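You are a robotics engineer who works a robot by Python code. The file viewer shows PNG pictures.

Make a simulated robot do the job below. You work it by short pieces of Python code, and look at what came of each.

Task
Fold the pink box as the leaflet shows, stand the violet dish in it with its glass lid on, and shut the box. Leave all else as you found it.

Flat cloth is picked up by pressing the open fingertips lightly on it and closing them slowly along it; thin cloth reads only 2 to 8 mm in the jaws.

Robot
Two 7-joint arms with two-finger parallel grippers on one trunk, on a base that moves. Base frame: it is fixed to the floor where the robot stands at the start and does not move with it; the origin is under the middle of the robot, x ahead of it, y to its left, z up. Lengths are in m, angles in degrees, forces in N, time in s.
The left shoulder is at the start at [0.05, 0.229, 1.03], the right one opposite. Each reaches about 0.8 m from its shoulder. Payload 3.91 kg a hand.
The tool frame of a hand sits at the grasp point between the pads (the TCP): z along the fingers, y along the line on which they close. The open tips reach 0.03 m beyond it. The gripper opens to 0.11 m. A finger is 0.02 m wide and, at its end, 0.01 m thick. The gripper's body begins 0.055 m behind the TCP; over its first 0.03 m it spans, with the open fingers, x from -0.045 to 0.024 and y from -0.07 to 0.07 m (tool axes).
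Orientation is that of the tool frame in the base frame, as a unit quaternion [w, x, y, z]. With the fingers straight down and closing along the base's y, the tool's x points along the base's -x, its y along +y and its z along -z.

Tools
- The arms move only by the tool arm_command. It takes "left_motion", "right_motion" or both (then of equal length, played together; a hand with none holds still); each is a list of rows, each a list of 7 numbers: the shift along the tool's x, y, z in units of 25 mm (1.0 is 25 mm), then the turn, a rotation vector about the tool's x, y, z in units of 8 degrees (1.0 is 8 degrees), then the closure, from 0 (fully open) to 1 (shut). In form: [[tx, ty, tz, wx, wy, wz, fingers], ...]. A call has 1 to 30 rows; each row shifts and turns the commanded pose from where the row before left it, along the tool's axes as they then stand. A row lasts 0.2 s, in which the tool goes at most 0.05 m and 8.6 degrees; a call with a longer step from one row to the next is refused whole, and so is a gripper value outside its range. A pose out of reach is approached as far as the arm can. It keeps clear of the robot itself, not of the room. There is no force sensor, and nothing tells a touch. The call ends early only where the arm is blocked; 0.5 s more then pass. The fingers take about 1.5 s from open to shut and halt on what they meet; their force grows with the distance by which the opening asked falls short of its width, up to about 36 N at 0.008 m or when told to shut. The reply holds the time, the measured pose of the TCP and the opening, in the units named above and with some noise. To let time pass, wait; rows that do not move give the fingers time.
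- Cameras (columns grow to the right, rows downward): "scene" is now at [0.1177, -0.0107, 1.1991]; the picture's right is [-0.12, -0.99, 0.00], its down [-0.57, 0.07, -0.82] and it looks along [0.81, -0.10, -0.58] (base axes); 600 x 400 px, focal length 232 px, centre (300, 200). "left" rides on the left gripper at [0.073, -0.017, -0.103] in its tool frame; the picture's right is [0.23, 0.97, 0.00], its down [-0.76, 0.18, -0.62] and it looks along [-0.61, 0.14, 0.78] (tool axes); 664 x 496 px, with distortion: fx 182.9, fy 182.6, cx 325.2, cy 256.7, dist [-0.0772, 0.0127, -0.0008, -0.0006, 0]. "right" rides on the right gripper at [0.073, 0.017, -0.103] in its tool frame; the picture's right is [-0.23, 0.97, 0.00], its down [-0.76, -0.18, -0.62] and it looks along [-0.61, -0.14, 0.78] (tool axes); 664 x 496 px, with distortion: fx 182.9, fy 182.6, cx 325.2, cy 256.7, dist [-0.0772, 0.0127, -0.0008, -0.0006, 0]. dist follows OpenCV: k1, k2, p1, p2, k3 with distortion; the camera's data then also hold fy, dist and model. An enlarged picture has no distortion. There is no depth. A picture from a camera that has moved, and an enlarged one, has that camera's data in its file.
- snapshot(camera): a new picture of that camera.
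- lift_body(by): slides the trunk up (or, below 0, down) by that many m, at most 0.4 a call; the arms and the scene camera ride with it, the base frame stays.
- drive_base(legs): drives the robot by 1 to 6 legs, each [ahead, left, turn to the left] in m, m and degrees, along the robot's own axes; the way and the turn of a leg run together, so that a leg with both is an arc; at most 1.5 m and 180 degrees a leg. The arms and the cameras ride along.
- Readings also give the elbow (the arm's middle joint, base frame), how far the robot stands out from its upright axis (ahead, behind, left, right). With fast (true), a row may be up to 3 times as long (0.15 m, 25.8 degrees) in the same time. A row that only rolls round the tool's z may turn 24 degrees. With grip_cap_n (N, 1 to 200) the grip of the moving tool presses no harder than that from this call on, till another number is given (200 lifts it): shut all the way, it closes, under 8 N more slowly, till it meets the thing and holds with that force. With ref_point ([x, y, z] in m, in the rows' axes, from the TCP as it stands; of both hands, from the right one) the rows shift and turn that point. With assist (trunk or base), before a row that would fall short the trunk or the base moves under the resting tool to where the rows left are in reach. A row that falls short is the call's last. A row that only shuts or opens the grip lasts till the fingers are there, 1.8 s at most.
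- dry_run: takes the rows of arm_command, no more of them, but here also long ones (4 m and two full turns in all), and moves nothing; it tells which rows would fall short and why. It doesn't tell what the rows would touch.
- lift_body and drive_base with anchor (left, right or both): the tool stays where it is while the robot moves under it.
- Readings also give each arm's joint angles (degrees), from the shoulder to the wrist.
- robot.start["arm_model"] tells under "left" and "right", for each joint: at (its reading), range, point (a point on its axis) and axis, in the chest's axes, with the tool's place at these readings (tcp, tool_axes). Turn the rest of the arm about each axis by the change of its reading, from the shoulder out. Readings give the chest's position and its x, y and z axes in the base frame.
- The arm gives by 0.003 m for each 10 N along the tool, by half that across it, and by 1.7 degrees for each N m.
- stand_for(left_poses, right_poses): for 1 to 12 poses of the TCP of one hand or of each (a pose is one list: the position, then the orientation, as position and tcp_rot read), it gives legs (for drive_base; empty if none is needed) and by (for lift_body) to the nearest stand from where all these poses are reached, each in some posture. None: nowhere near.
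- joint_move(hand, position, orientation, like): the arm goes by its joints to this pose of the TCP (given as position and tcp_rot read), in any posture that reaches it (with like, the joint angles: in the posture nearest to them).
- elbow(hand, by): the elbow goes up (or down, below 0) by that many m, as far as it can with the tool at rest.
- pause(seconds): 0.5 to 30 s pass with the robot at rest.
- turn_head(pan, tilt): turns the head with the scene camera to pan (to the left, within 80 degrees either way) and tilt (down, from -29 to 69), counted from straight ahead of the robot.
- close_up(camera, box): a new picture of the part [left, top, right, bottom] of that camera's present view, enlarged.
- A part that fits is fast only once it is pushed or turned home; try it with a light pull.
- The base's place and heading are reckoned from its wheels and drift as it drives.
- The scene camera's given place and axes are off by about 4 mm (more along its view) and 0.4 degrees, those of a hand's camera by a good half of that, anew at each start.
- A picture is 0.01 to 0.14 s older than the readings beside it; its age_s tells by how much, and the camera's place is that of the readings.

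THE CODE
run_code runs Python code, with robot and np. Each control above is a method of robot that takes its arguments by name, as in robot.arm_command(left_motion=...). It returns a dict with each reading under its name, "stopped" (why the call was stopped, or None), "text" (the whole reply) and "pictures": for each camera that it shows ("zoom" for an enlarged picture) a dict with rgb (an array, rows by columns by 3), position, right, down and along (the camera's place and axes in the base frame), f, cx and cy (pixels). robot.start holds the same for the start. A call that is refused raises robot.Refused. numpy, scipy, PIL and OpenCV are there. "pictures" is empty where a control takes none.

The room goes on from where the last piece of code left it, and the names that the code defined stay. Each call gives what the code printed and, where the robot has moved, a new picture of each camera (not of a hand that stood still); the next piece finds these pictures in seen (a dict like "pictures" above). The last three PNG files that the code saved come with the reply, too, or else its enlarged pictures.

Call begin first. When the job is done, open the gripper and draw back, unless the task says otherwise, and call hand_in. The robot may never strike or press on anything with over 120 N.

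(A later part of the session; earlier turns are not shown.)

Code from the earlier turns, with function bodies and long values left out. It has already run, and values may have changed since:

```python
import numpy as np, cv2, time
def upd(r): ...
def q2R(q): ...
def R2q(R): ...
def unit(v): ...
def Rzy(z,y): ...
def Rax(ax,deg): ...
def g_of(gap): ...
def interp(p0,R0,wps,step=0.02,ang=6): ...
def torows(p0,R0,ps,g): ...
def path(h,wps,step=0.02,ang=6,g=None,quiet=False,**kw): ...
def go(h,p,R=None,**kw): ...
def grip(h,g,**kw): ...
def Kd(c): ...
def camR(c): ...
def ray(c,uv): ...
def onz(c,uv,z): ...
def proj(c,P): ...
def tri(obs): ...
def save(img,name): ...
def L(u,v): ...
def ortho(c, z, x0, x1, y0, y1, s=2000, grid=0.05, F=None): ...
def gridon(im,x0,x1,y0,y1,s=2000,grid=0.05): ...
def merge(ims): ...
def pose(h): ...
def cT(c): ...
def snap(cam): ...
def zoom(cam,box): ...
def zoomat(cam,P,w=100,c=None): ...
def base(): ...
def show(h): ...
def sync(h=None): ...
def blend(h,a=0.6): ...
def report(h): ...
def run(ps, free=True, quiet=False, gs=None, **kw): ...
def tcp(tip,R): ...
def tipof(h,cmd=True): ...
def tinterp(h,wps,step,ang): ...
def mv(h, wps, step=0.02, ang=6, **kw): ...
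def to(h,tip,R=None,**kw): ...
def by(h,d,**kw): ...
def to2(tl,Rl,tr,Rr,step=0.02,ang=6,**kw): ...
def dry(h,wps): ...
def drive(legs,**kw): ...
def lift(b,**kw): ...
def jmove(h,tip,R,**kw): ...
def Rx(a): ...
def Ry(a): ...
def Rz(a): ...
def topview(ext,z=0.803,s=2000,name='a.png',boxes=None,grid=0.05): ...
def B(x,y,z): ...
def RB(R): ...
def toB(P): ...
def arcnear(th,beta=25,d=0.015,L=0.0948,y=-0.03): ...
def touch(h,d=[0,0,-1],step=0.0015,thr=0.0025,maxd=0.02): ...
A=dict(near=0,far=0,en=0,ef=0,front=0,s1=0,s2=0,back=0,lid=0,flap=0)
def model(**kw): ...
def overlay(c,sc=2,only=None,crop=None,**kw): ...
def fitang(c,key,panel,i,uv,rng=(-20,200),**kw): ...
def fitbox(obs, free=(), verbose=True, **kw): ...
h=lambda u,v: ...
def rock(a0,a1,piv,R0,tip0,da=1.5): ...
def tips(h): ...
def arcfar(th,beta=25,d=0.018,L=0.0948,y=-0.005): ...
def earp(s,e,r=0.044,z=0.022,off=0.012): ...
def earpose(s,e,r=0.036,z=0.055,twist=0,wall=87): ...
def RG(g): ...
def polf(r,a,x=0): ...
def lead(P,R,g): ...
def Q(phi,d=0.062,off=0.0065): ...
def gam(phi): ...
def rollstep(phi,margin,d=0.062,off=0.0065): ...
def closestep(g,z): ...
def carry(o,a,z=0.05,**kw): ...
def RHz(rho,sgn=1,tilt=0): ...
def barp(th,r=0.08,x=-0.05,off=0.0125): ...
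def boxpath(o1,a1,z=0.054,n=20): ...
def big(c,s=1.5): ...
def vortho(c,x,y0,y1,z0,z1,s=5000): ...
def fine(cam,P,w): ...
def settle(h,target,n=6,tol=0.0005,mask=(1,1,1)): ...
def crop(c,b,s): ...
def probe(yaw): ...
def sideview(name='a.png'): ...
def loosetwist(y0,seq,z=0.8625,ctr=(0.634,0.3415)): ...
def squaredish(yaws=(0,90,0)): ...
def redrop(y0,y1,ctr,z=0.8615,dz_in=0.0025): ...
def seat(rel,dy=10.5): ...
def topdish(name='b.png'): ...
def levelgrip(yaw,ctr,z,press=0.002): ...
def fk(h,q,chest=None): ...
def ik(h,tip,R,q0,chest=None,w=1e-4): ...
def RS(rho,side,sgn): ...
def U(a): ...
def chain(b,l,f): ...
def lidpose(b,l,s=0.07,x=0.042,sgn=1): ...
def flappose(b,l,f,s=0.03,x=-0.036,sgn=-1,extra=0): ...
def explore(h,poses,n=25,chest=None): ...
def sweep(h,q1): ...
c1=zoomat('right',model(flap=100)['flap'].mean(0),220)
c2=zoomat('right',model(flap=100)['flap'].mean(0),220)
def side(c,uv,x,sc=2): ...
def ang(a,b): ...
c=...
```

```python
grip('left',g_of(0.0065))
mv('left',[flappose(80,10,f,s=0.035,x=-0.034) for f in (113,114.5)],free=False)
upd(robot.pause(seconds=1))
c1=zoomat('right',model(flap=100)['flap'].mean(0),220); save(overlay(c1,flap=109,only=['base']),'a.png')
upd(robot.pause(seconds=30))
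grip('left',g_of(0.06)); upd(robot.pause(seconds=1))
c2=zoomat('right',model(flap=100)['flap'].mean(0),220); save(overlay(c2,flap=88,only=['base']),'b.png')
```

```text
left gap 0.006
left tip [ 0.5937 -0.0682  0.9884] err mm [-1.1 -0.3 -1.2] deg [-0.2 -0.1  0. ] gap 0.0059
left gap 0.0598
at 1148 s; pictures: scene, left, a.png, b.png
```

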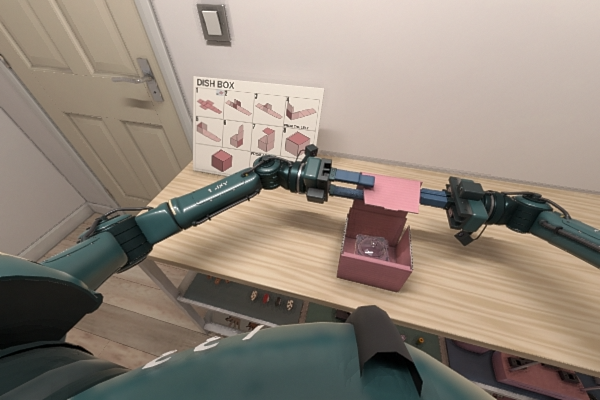

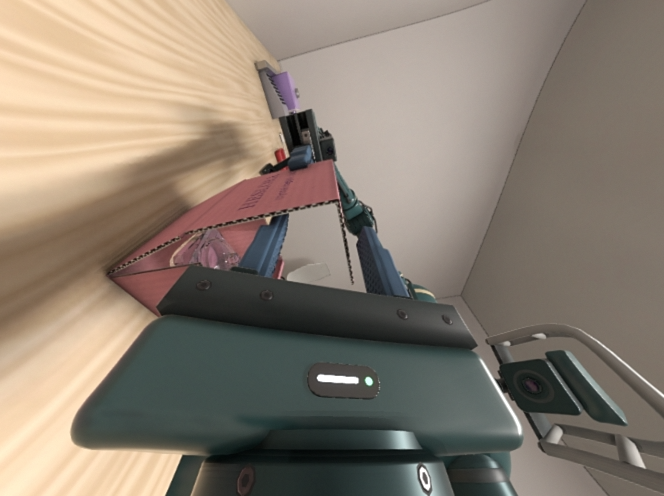

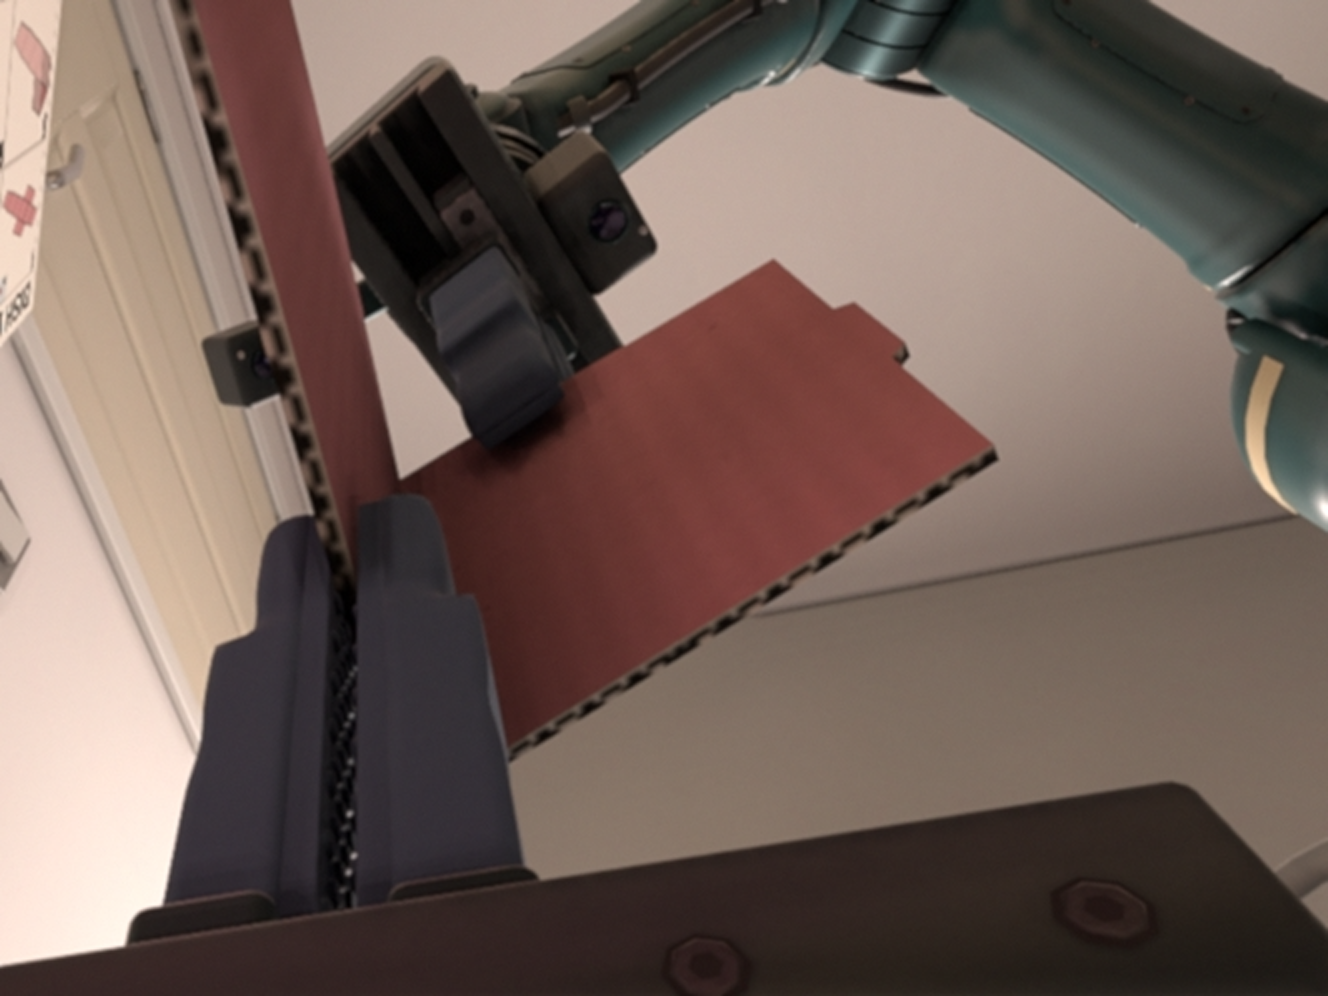

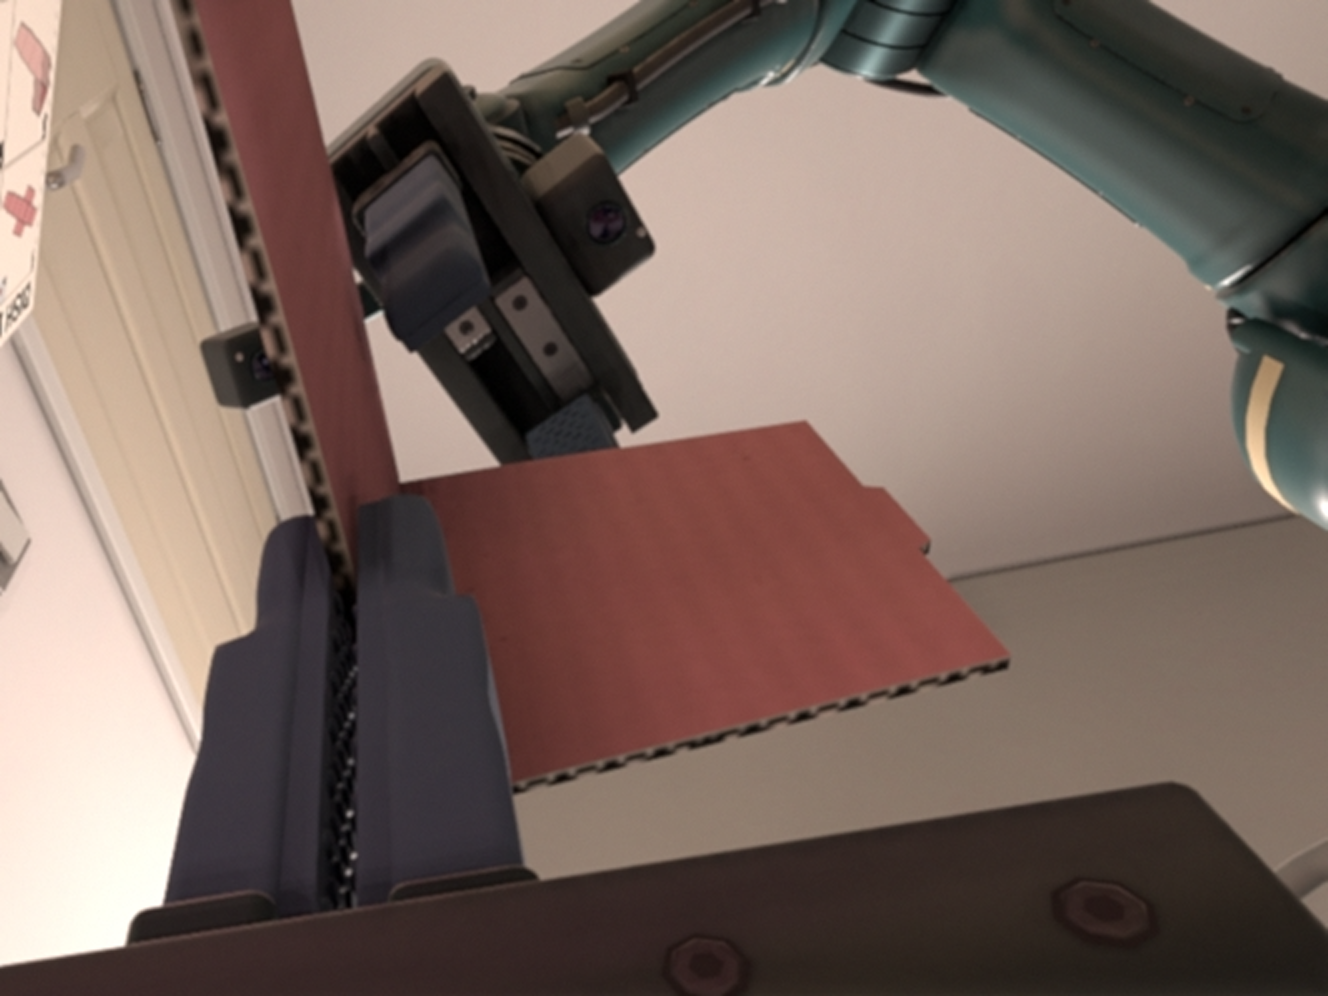

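```python
for c,pts in ((c1,[(399,481),(774,260),(509,752),(996,453)]),(c2,[(399,484),(805,421),(514,787),(1008,661)])):
    k=side(c,pts[0],-0.057); t=side(c,pts[1],-0.046); n0=side(c,pts[2],0.0555); n1=side(c,pts[3],0.046)
    print(k,t,n0,n1,ang(k,t),ang(n0,n1))
print(side(c2,(883,488),-0.013),side(c2,(929,543),0.013))
for b,l,f in [(80,10,105),(78,30,105),(78,45,105),(78,50,105),(78,55,105),(78,60,105),(78,65,103),(78,65,98),(82,66,100),(86,68,100),(90,70,100),(90,79,95)]:
    K1,K2,T=chain(b,l,f); print(b,l,f,K1,K2,T)
```

```text
[0.0773 0.2053] [-0.0084  0.1698] [0.0615 0.2006] [-0.0097  0.1711] (np.float64(202.48250221327714), np.float64(0.09282923360934997)) (np.float64(202.48573720671604), np.float64(0.07716374908820604))
[0.0776 0.2061] [-0.0157  0.2067] [0.0619 0.2081] [-0.0166  0.208 ] (np.float64(179.6121876595171), np.float64(0.09330225825540456)) (np.float64(180.04985289390774), np.float64(0.07848636637997869))
[-0.0202  0.2082] [-0.0181  0.2058]
80 10 105 [0.0762 0.096 ] [0.0762 0.204 ] [-0.0161  0.1793]
78 30 105 [0.0795 0.0954] [0.0461 0.1981] [-0.034   0.1461]
78 45 105 [0.0795 0.0954] [0.0206 0.186 ] [-0.0433  0.115 ]
78 50 105 [0.0795 0.0954] [0.013  0.1805] [-0.0445  0.1042]
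78 55 105 [0.0795 0.0954] [0.0058 0.1744] [-0.0448  0.0934]
78 60 105 [0.0795 0.0954] [-0.0008  0.1677] [-0.0442  0.0826]
78 65 103 [0.0795 0.0954] [-0.0068  0.1604] [-0.0456  0.0732]
78 65 98 [0.0795 0.0954] [-0.0068  0.1604] [-0.0531  0.0769]
82 66 100 [0.0729 0.0966] [-0.0187  0.1538] [-0.0545  0.0653]
86 68 100 [0.0662 0.0973] [-0.0309  0.1446] [-0.0572  0.0528]
90 70 100 [0.0595 0.0975] [-0.042   0.1344] [-0.0586  0.0404]
90 79 95 [0.0595 0.0975] [-0.0465  0.1181] [-0.0565  0.0231]
at 1148 s; pictures: none, as the robot has not moved
```

```python
def both(states,**kw):
    ps={'left':[],'right':[]}
    for b,l,f in states:
        t,R=flappose(b,l,f,s=0.035,x=-0.034); ps['left'].append((tcp(t,R),R))
        t,R=lidpose(b,l,sgn=-1); ps['right'].append((tcp(t,R),R))
    return run(ps,free=False,**kw)
def lin(a,b,n): return [tuple(np.array(a)+(np.array(b)-np.array(a))*k/n) for k in range(1,n+1)]
to('left',*flappose(80,10,100,s=0.035,x=-0.034),free=False,quiet=True)
grip('left',g_of(0.0065))
both(lin((80,10,100),(78,40,106),14))
A.update(back=78,lid=40,flap=104)
save(overlay(snap('left')),'a.png'); save(overlay(zoomat('scene',B(0,0.02,0.10),240)),'b.png'); save(overlay(snap('right')),'c.png')
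```

```text
left gap 0.0073
left tip [ 0.5518 -0.0694  0.9665] err mm [-2.3 -1.6 -0.1] deg [-0.4 -0.3 -0. ] gap 0.0073
right tip [ 0.596  -0.145   0.9575] err mm [-0.9 -1.1  0.3] deg [ 0.1  0.  -0.1] gap 0.0019
at 1153 s; pictures: scene, right, left, a.png, b.png, c.png
```

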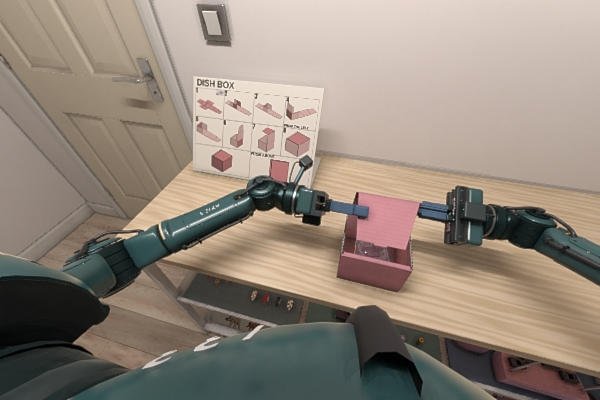

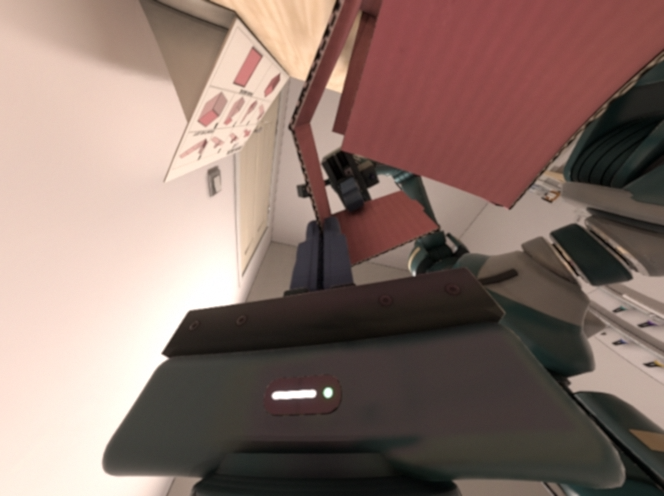

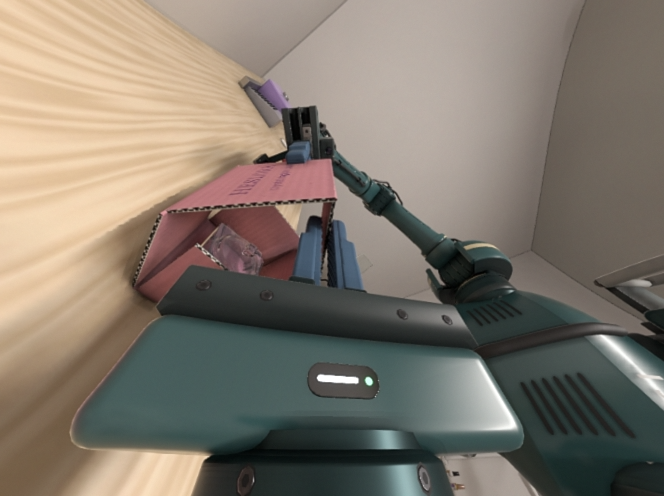

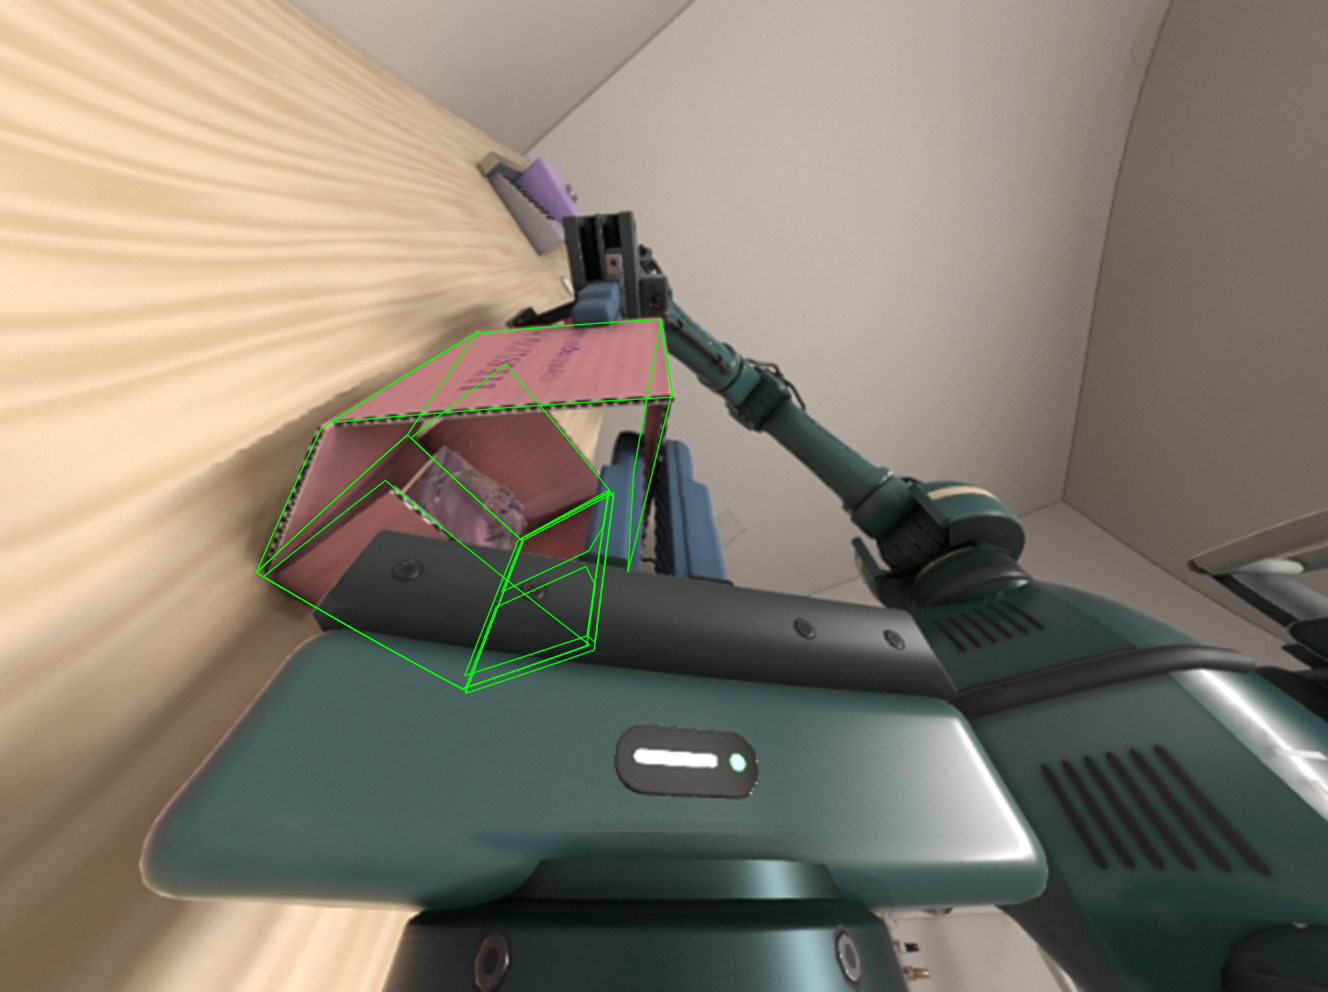

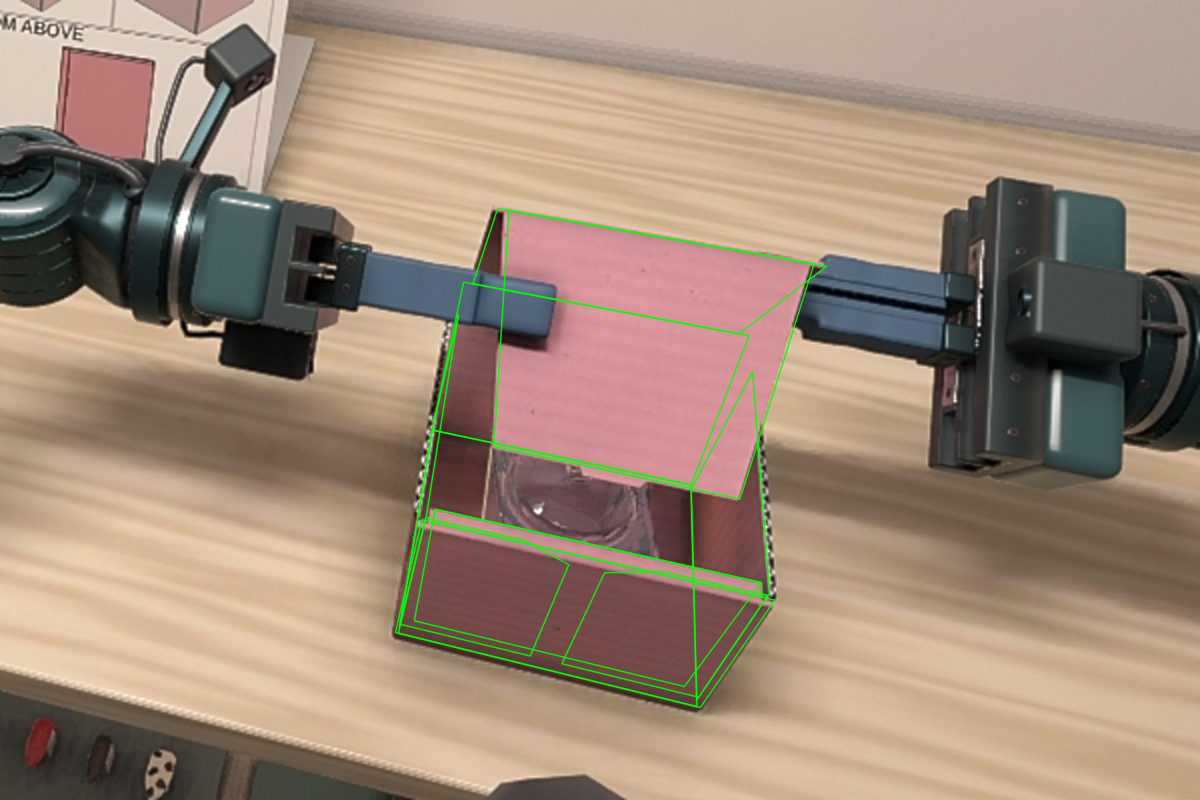

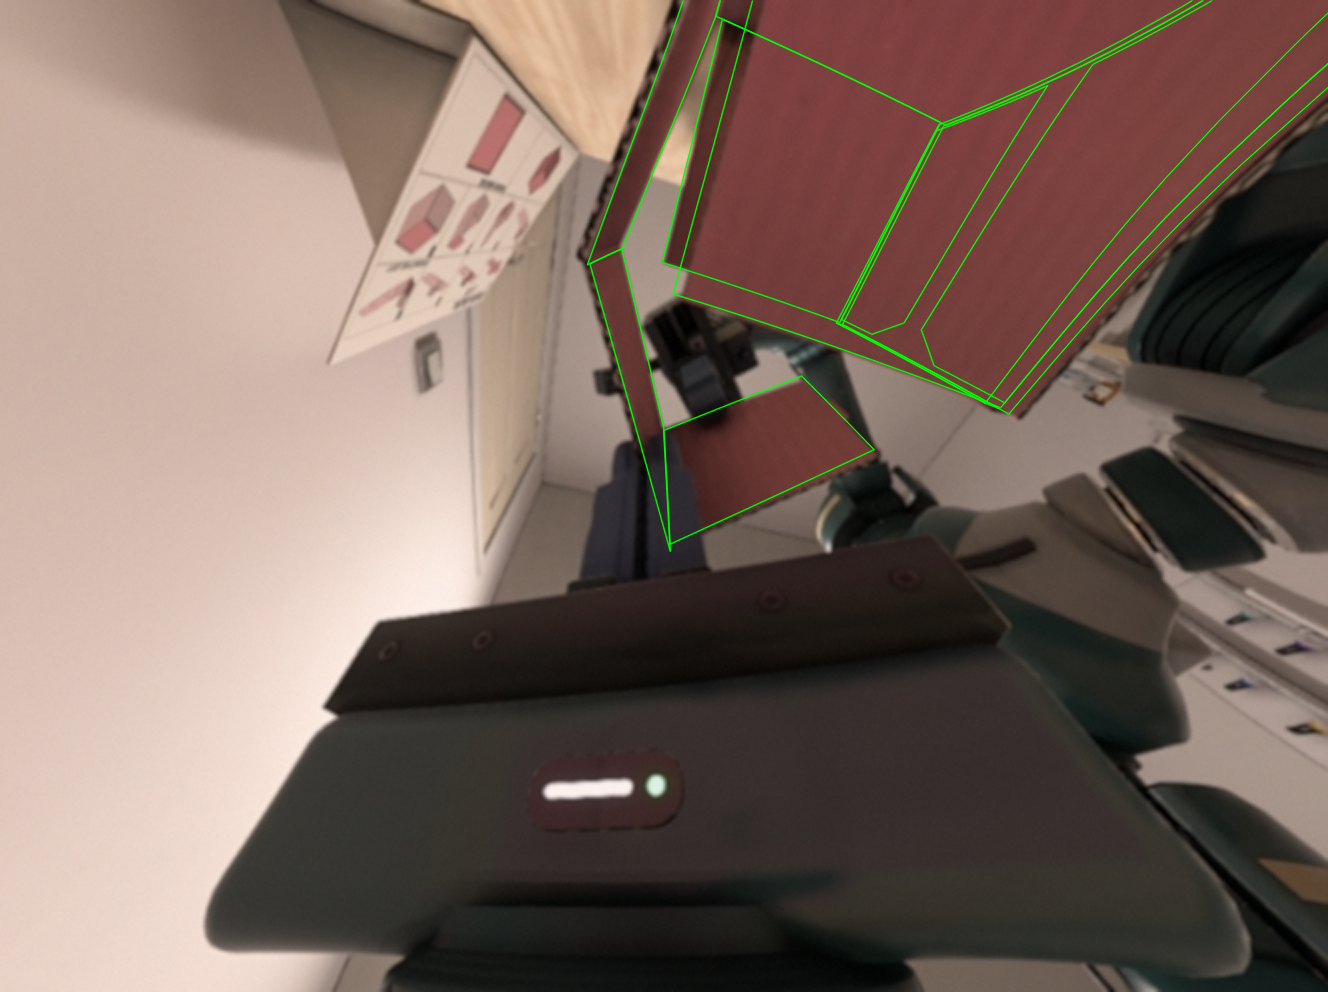

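```python
both(lin((78,40,106),(78,50,107),5))
a=zoomat('scene',B(0,-0.03,0.10),160)['rgb']
both(lin((78,50,107),(78,60,106),5))
A.update(back=78,lid=60,flap=104)
b=zoomat('scene',B(0,-0.03,0.10),160)['rgb']
save(np.hstack([a,b]),'b.png'); save(overlay(snap('left')),'a.png')
```

```text
left tip [ 0.5426 -0.068   0.9523] err mm [-0.8 -0.2  0.4] deg [-0.1 -0.2  0.1] gap 0.0072
right tip [ 0.5863 -0.1429  0.9519] err mm [-0.4  1.   1.3] deg [ 0.   0.4 -0.1] gap 0.0019
left tip [ 0.5332 -0.0685  0.9341] err mm [-1.1 -0.8 -2.3] deg [-0.3 -0.4 -0.2] gap 0.0073
right tip [ 0.5777 -0.1446  0.9433] err mm [ 0.1 -0.7  1.1] deg [0.  0.1 0.1] gap 0.0019
at 1156 s; pictures: scene, right, left, b.png, a.png
```

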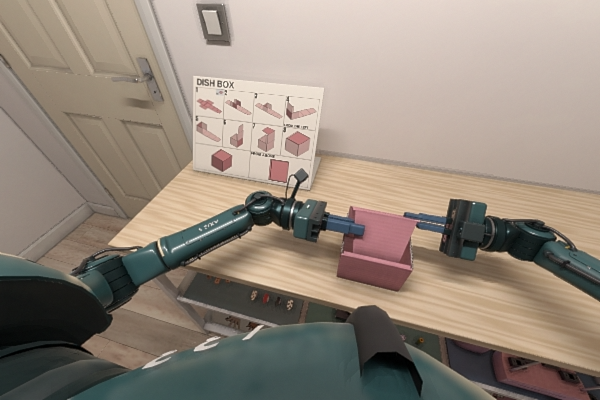

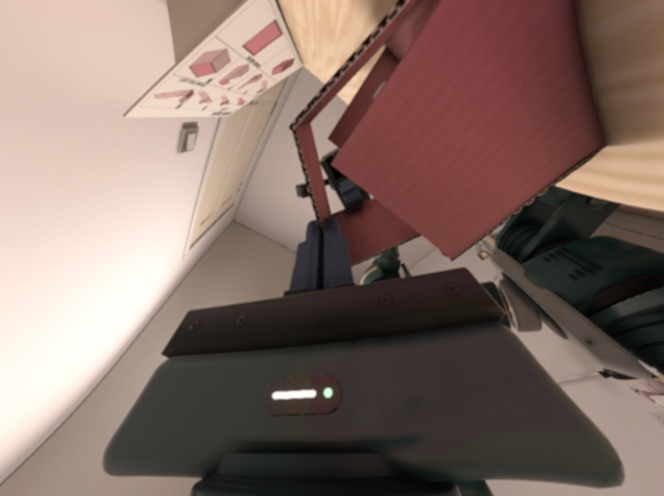

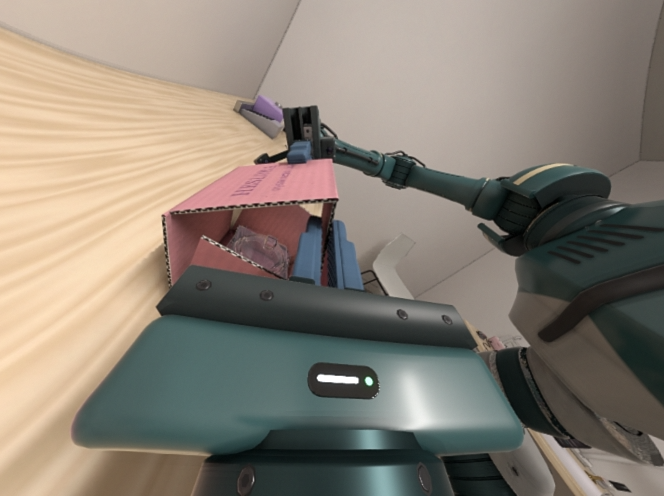

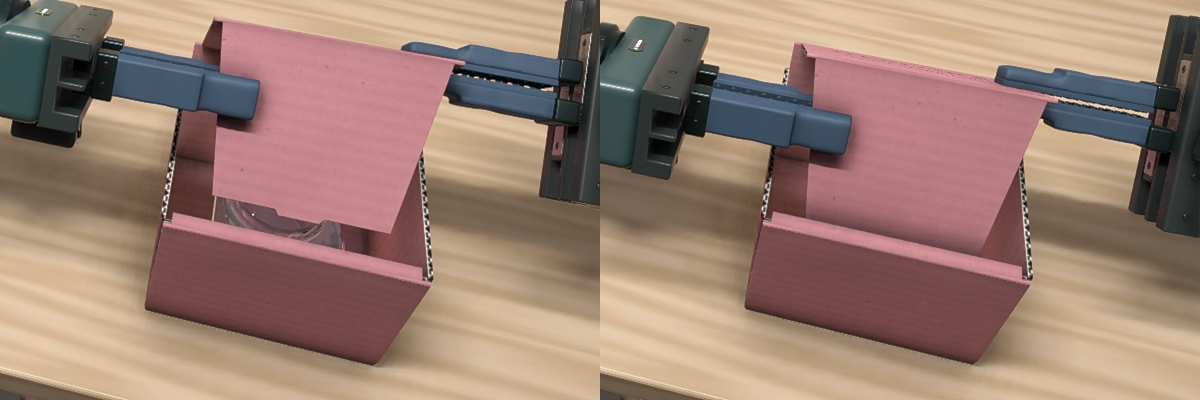

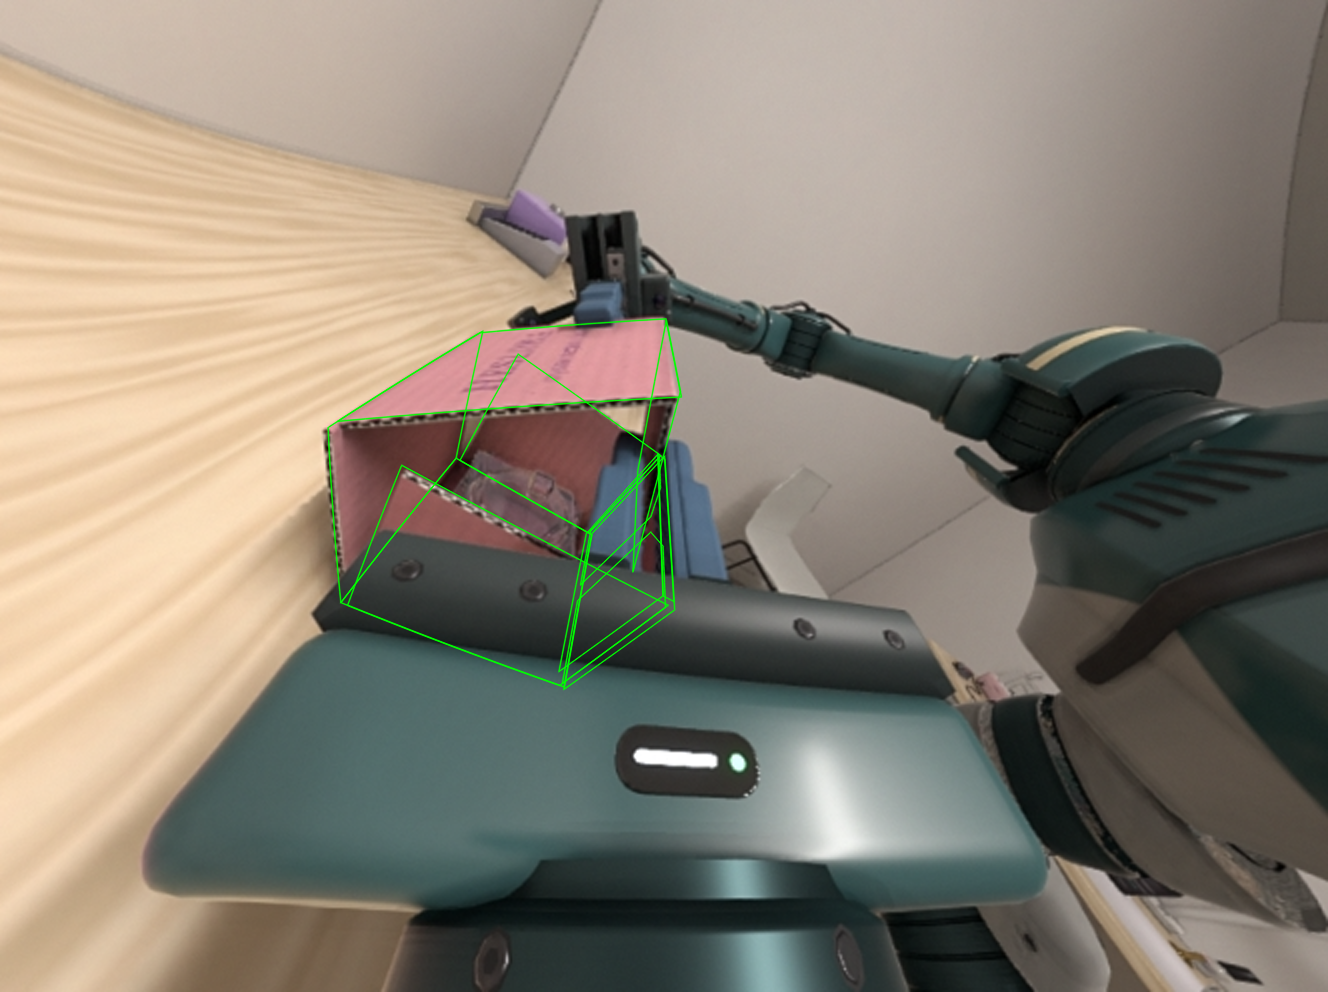

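```python
grip('left',g_of(0.02))
by('left',[0,0.045,0],step=0.008,free=False)
z=zoomat('left',B(0,0.007,0.05),110); save(z['rgb'],'b.png')
by('left',[0,0.05,0.01],step=0.012)
save(overlay(snap('left'),flap=100),'a.png')
```

```text
left gap 0.0201
left tip [ 0.5329 -0.0225  0.9349] err mm [-1.4  0.2 -1.5] deg [-0.3 -0.2 -0.2] gap 0.0201
left tip [0.5347 0.028  0.9447] err mm [ 0.5  0.8 -1.6] deg [-0.2 -0.2 -0.1] gap 0.0201
at 1160 s; pictures: scene, left, b.png, a.png
```

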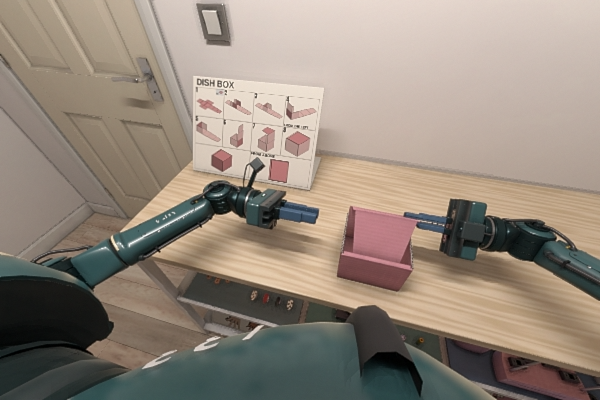

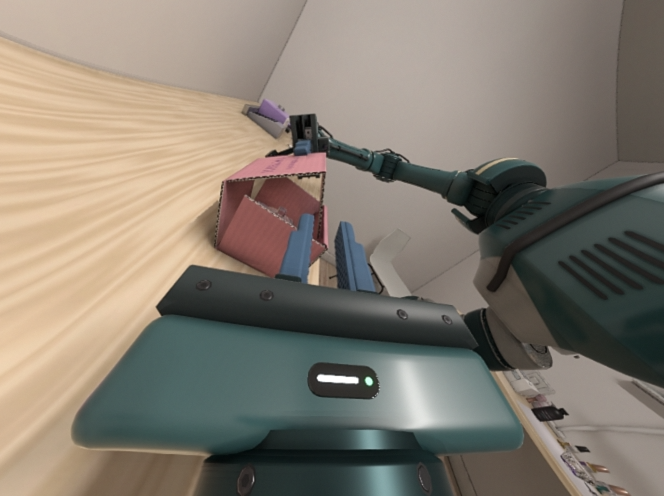

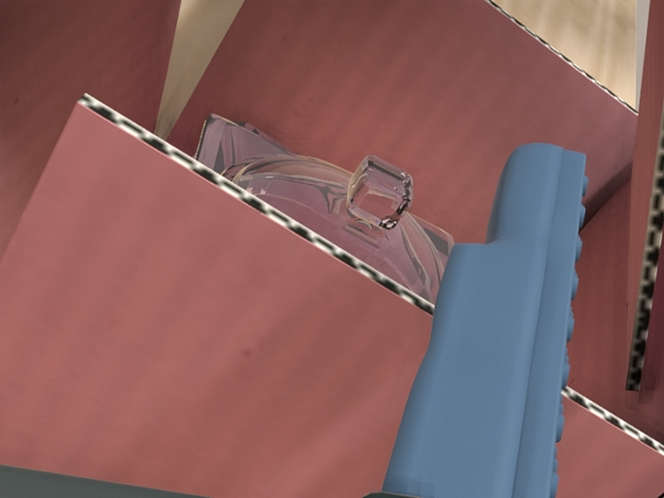

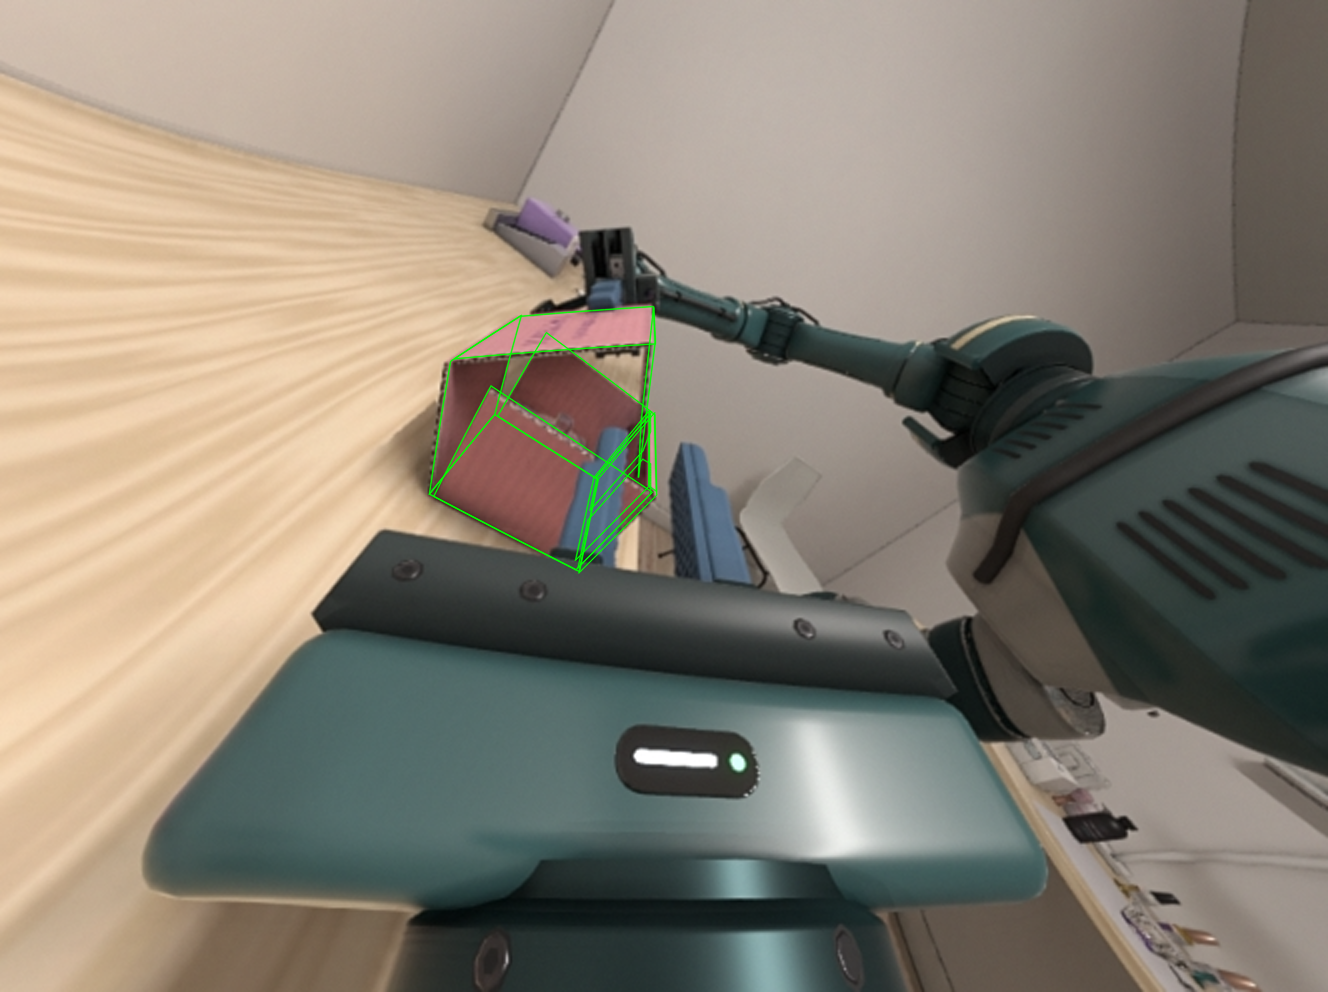

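```python
def presspose(b,l,s=0.09,x=-0.005,off=0.0,tilt=35):
    lam=b+l; p=chain(b,l,0)[0]+s*U(lam)+(0.0015+off)*U(lam-90)
    R=RB(Rx(lam-180)@Ry(tilt))@RB(np.eye(3)).T@RS(270,1,-1)
    return B(x,*p)+0.010*R[:,0],R
mv('right',[lidpose(b,l,sgn=-1) for b,l,_ in lin((78,60,0),(88,70,0),10)],free=False)
A.update(back=88,lid=70,flap=104)
grip('left',1.0,grip_cap_n=200)
tA,RA=presspose(88,70,off=0.035,x=-0.11); tB,_=presspose(88,70,off=0.025); tC,_=presspose(88,70,off=0.004); tD,RD_=presspose(90,90)
print(tA,tB,tC,tD); print(RA)
r=dry('left',[(tA,RA),(tB,RA),(tC,RA),(tD,RD_)])
save(overlay(snap('left')),'a.png'); save(overlay(snap('right')),'c.png')
```

```text
right tip [ 0.5489 -0.1428  0.9242] err mm [0.7 0.9 0.5] deg [-0.1  0.2  0. ] gap 0.0019
left gap 0.0001
[0.5468 0.0025 0.9726] [ 0.5428 -0.1025  0.9633] [ 0.5349 -0.1025  0.9439] [ 0.5199 -0.1025  0.9072]
[[ 0.3054 -0.9272 -0.2169]
 [-0.5744  0.0023 -0.8186]
 [ 0.7595  0.3746 -0.5318]]
left every row is in reach
at 1163 s; pictures: scene, right, left, a.png, c.png
```

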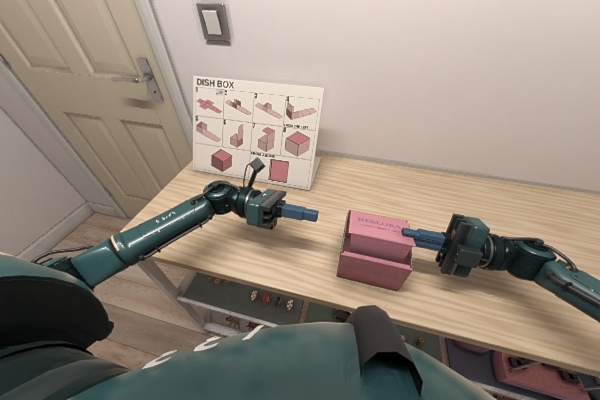

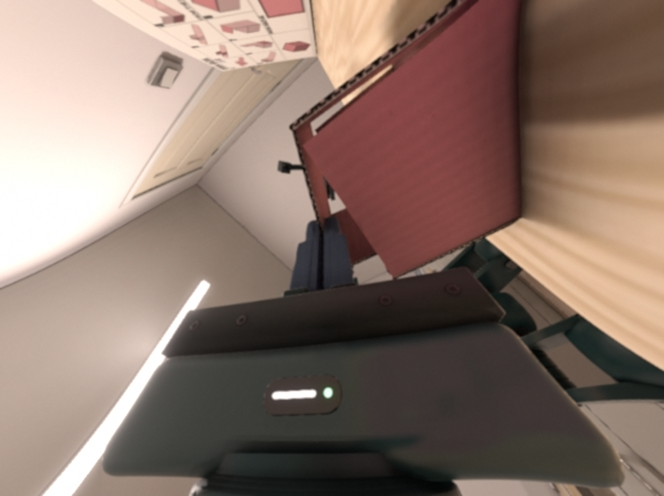

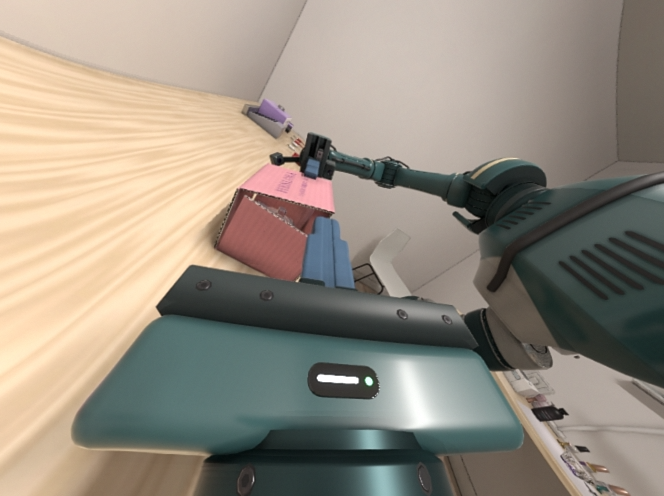

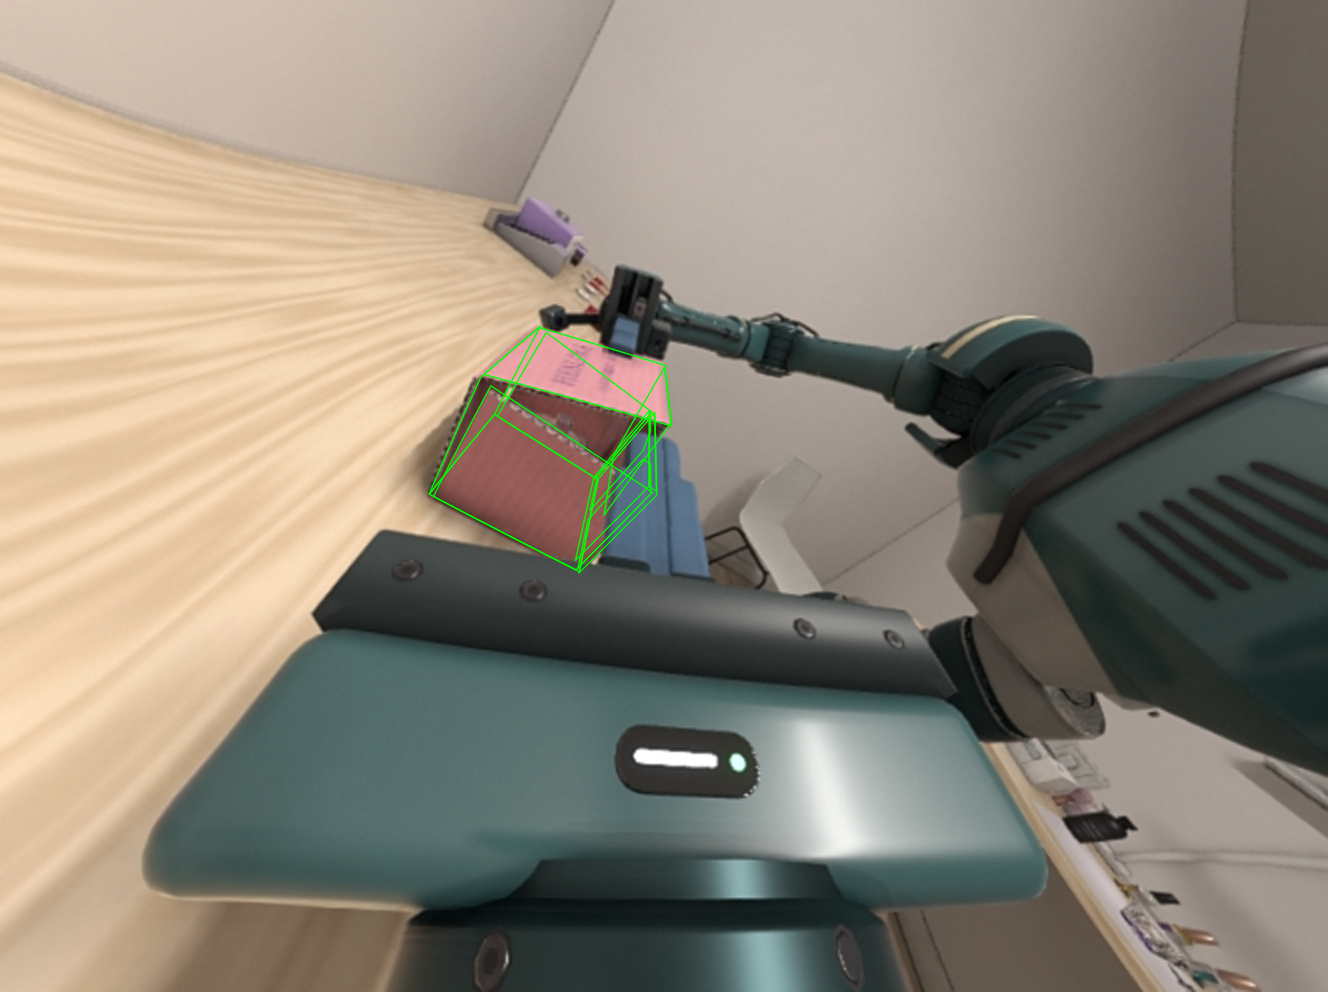

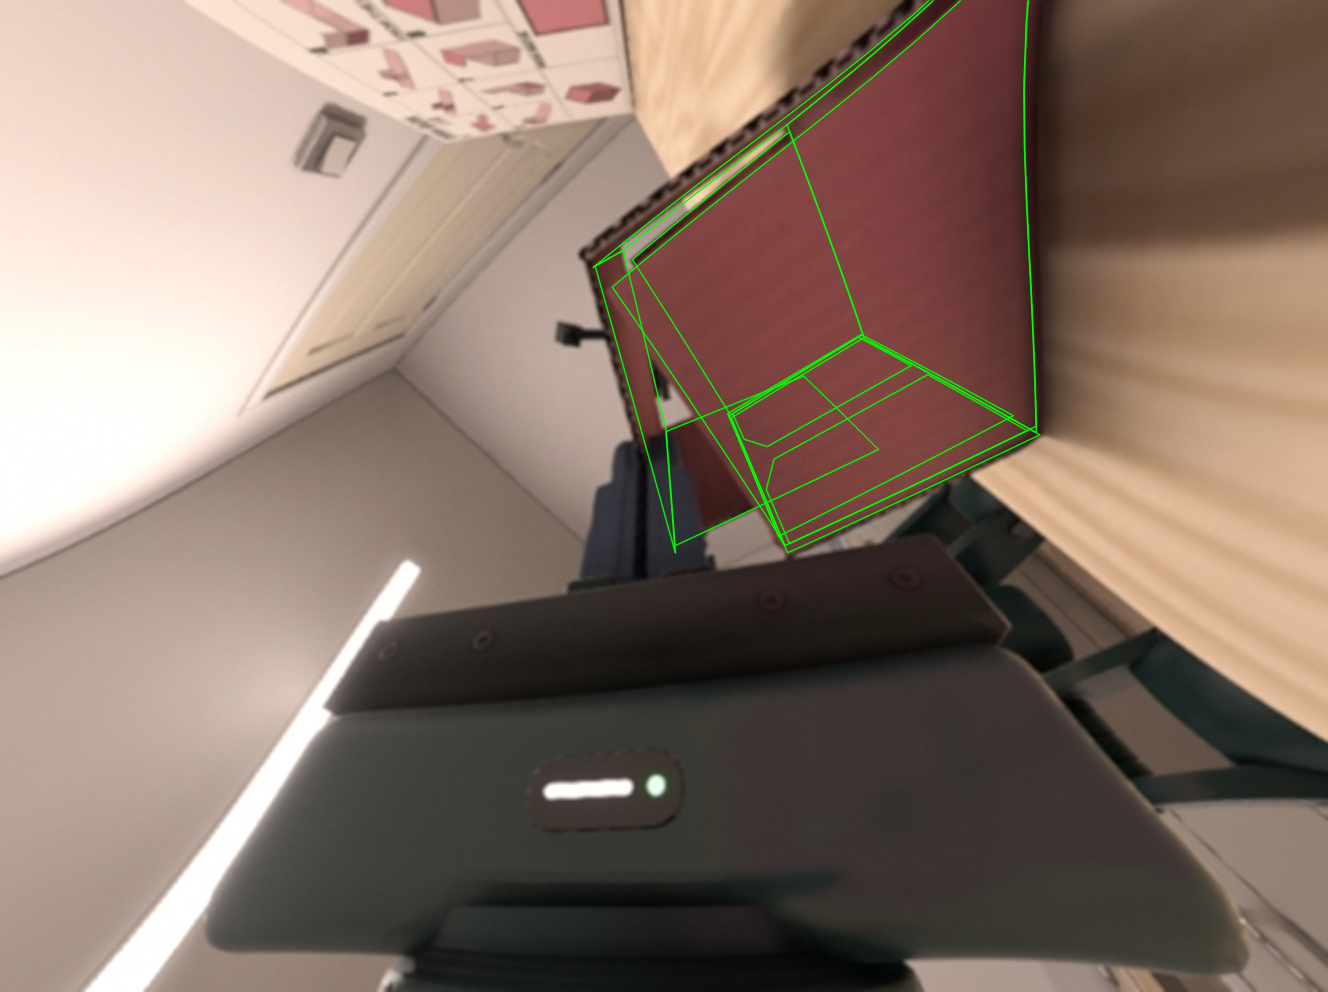

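```python
mv('left',[(tA,RA),(tB,RA)],step=0.012)
tC,_=presspose(88,70,off=0.002)
to('left',tC,RA,step=0.005)
a=zoomat('scene',B(0,-0.01,0.10),180)['rgb']
grip('right',g_of(0.009),grip_cap_n=200)
b=zoomat('scene',B(0,-0.01,0.10),180)['rgb']
by('right',[0,-0.04,0],step=0.006,free=False)
by('right',[0,-0.04,0.0],step=0.012)
c=zoomat('scene',B(0,-0.01,0.10),180)['rgb']
save(np.hstack([a,b,c]),'b.png'); save(overlay(snap('right')),'c.png')
```

```text
left tip [ 0.5422 -0.1028  0.9636] err mm [-0.7 -0.3  0.2] deg [-0.2 -0.3  0. ] gap 0.0001
left tip [ 0.5335 -0.1023  0.9408] err mm [-0.5  0.2 -1.2] deg [ 0.2  0.4 -0.1] gap 0.0001
right gap 0.0079
right tip [ 0.5473 -0.1835  0.924 ] err mm [-1.   0.3  0.3] deg [ 0.  -0.2 -0.1] gap 0.0079
right tip [ 0.5461 -0.2239  0.9237] err mm [-2.1 -0.2  0. ] deg [ 0.1 -0.2  0.1] gap 0.0079
at 1172 s; pictures: scene, right, left, b.png, c.png
```

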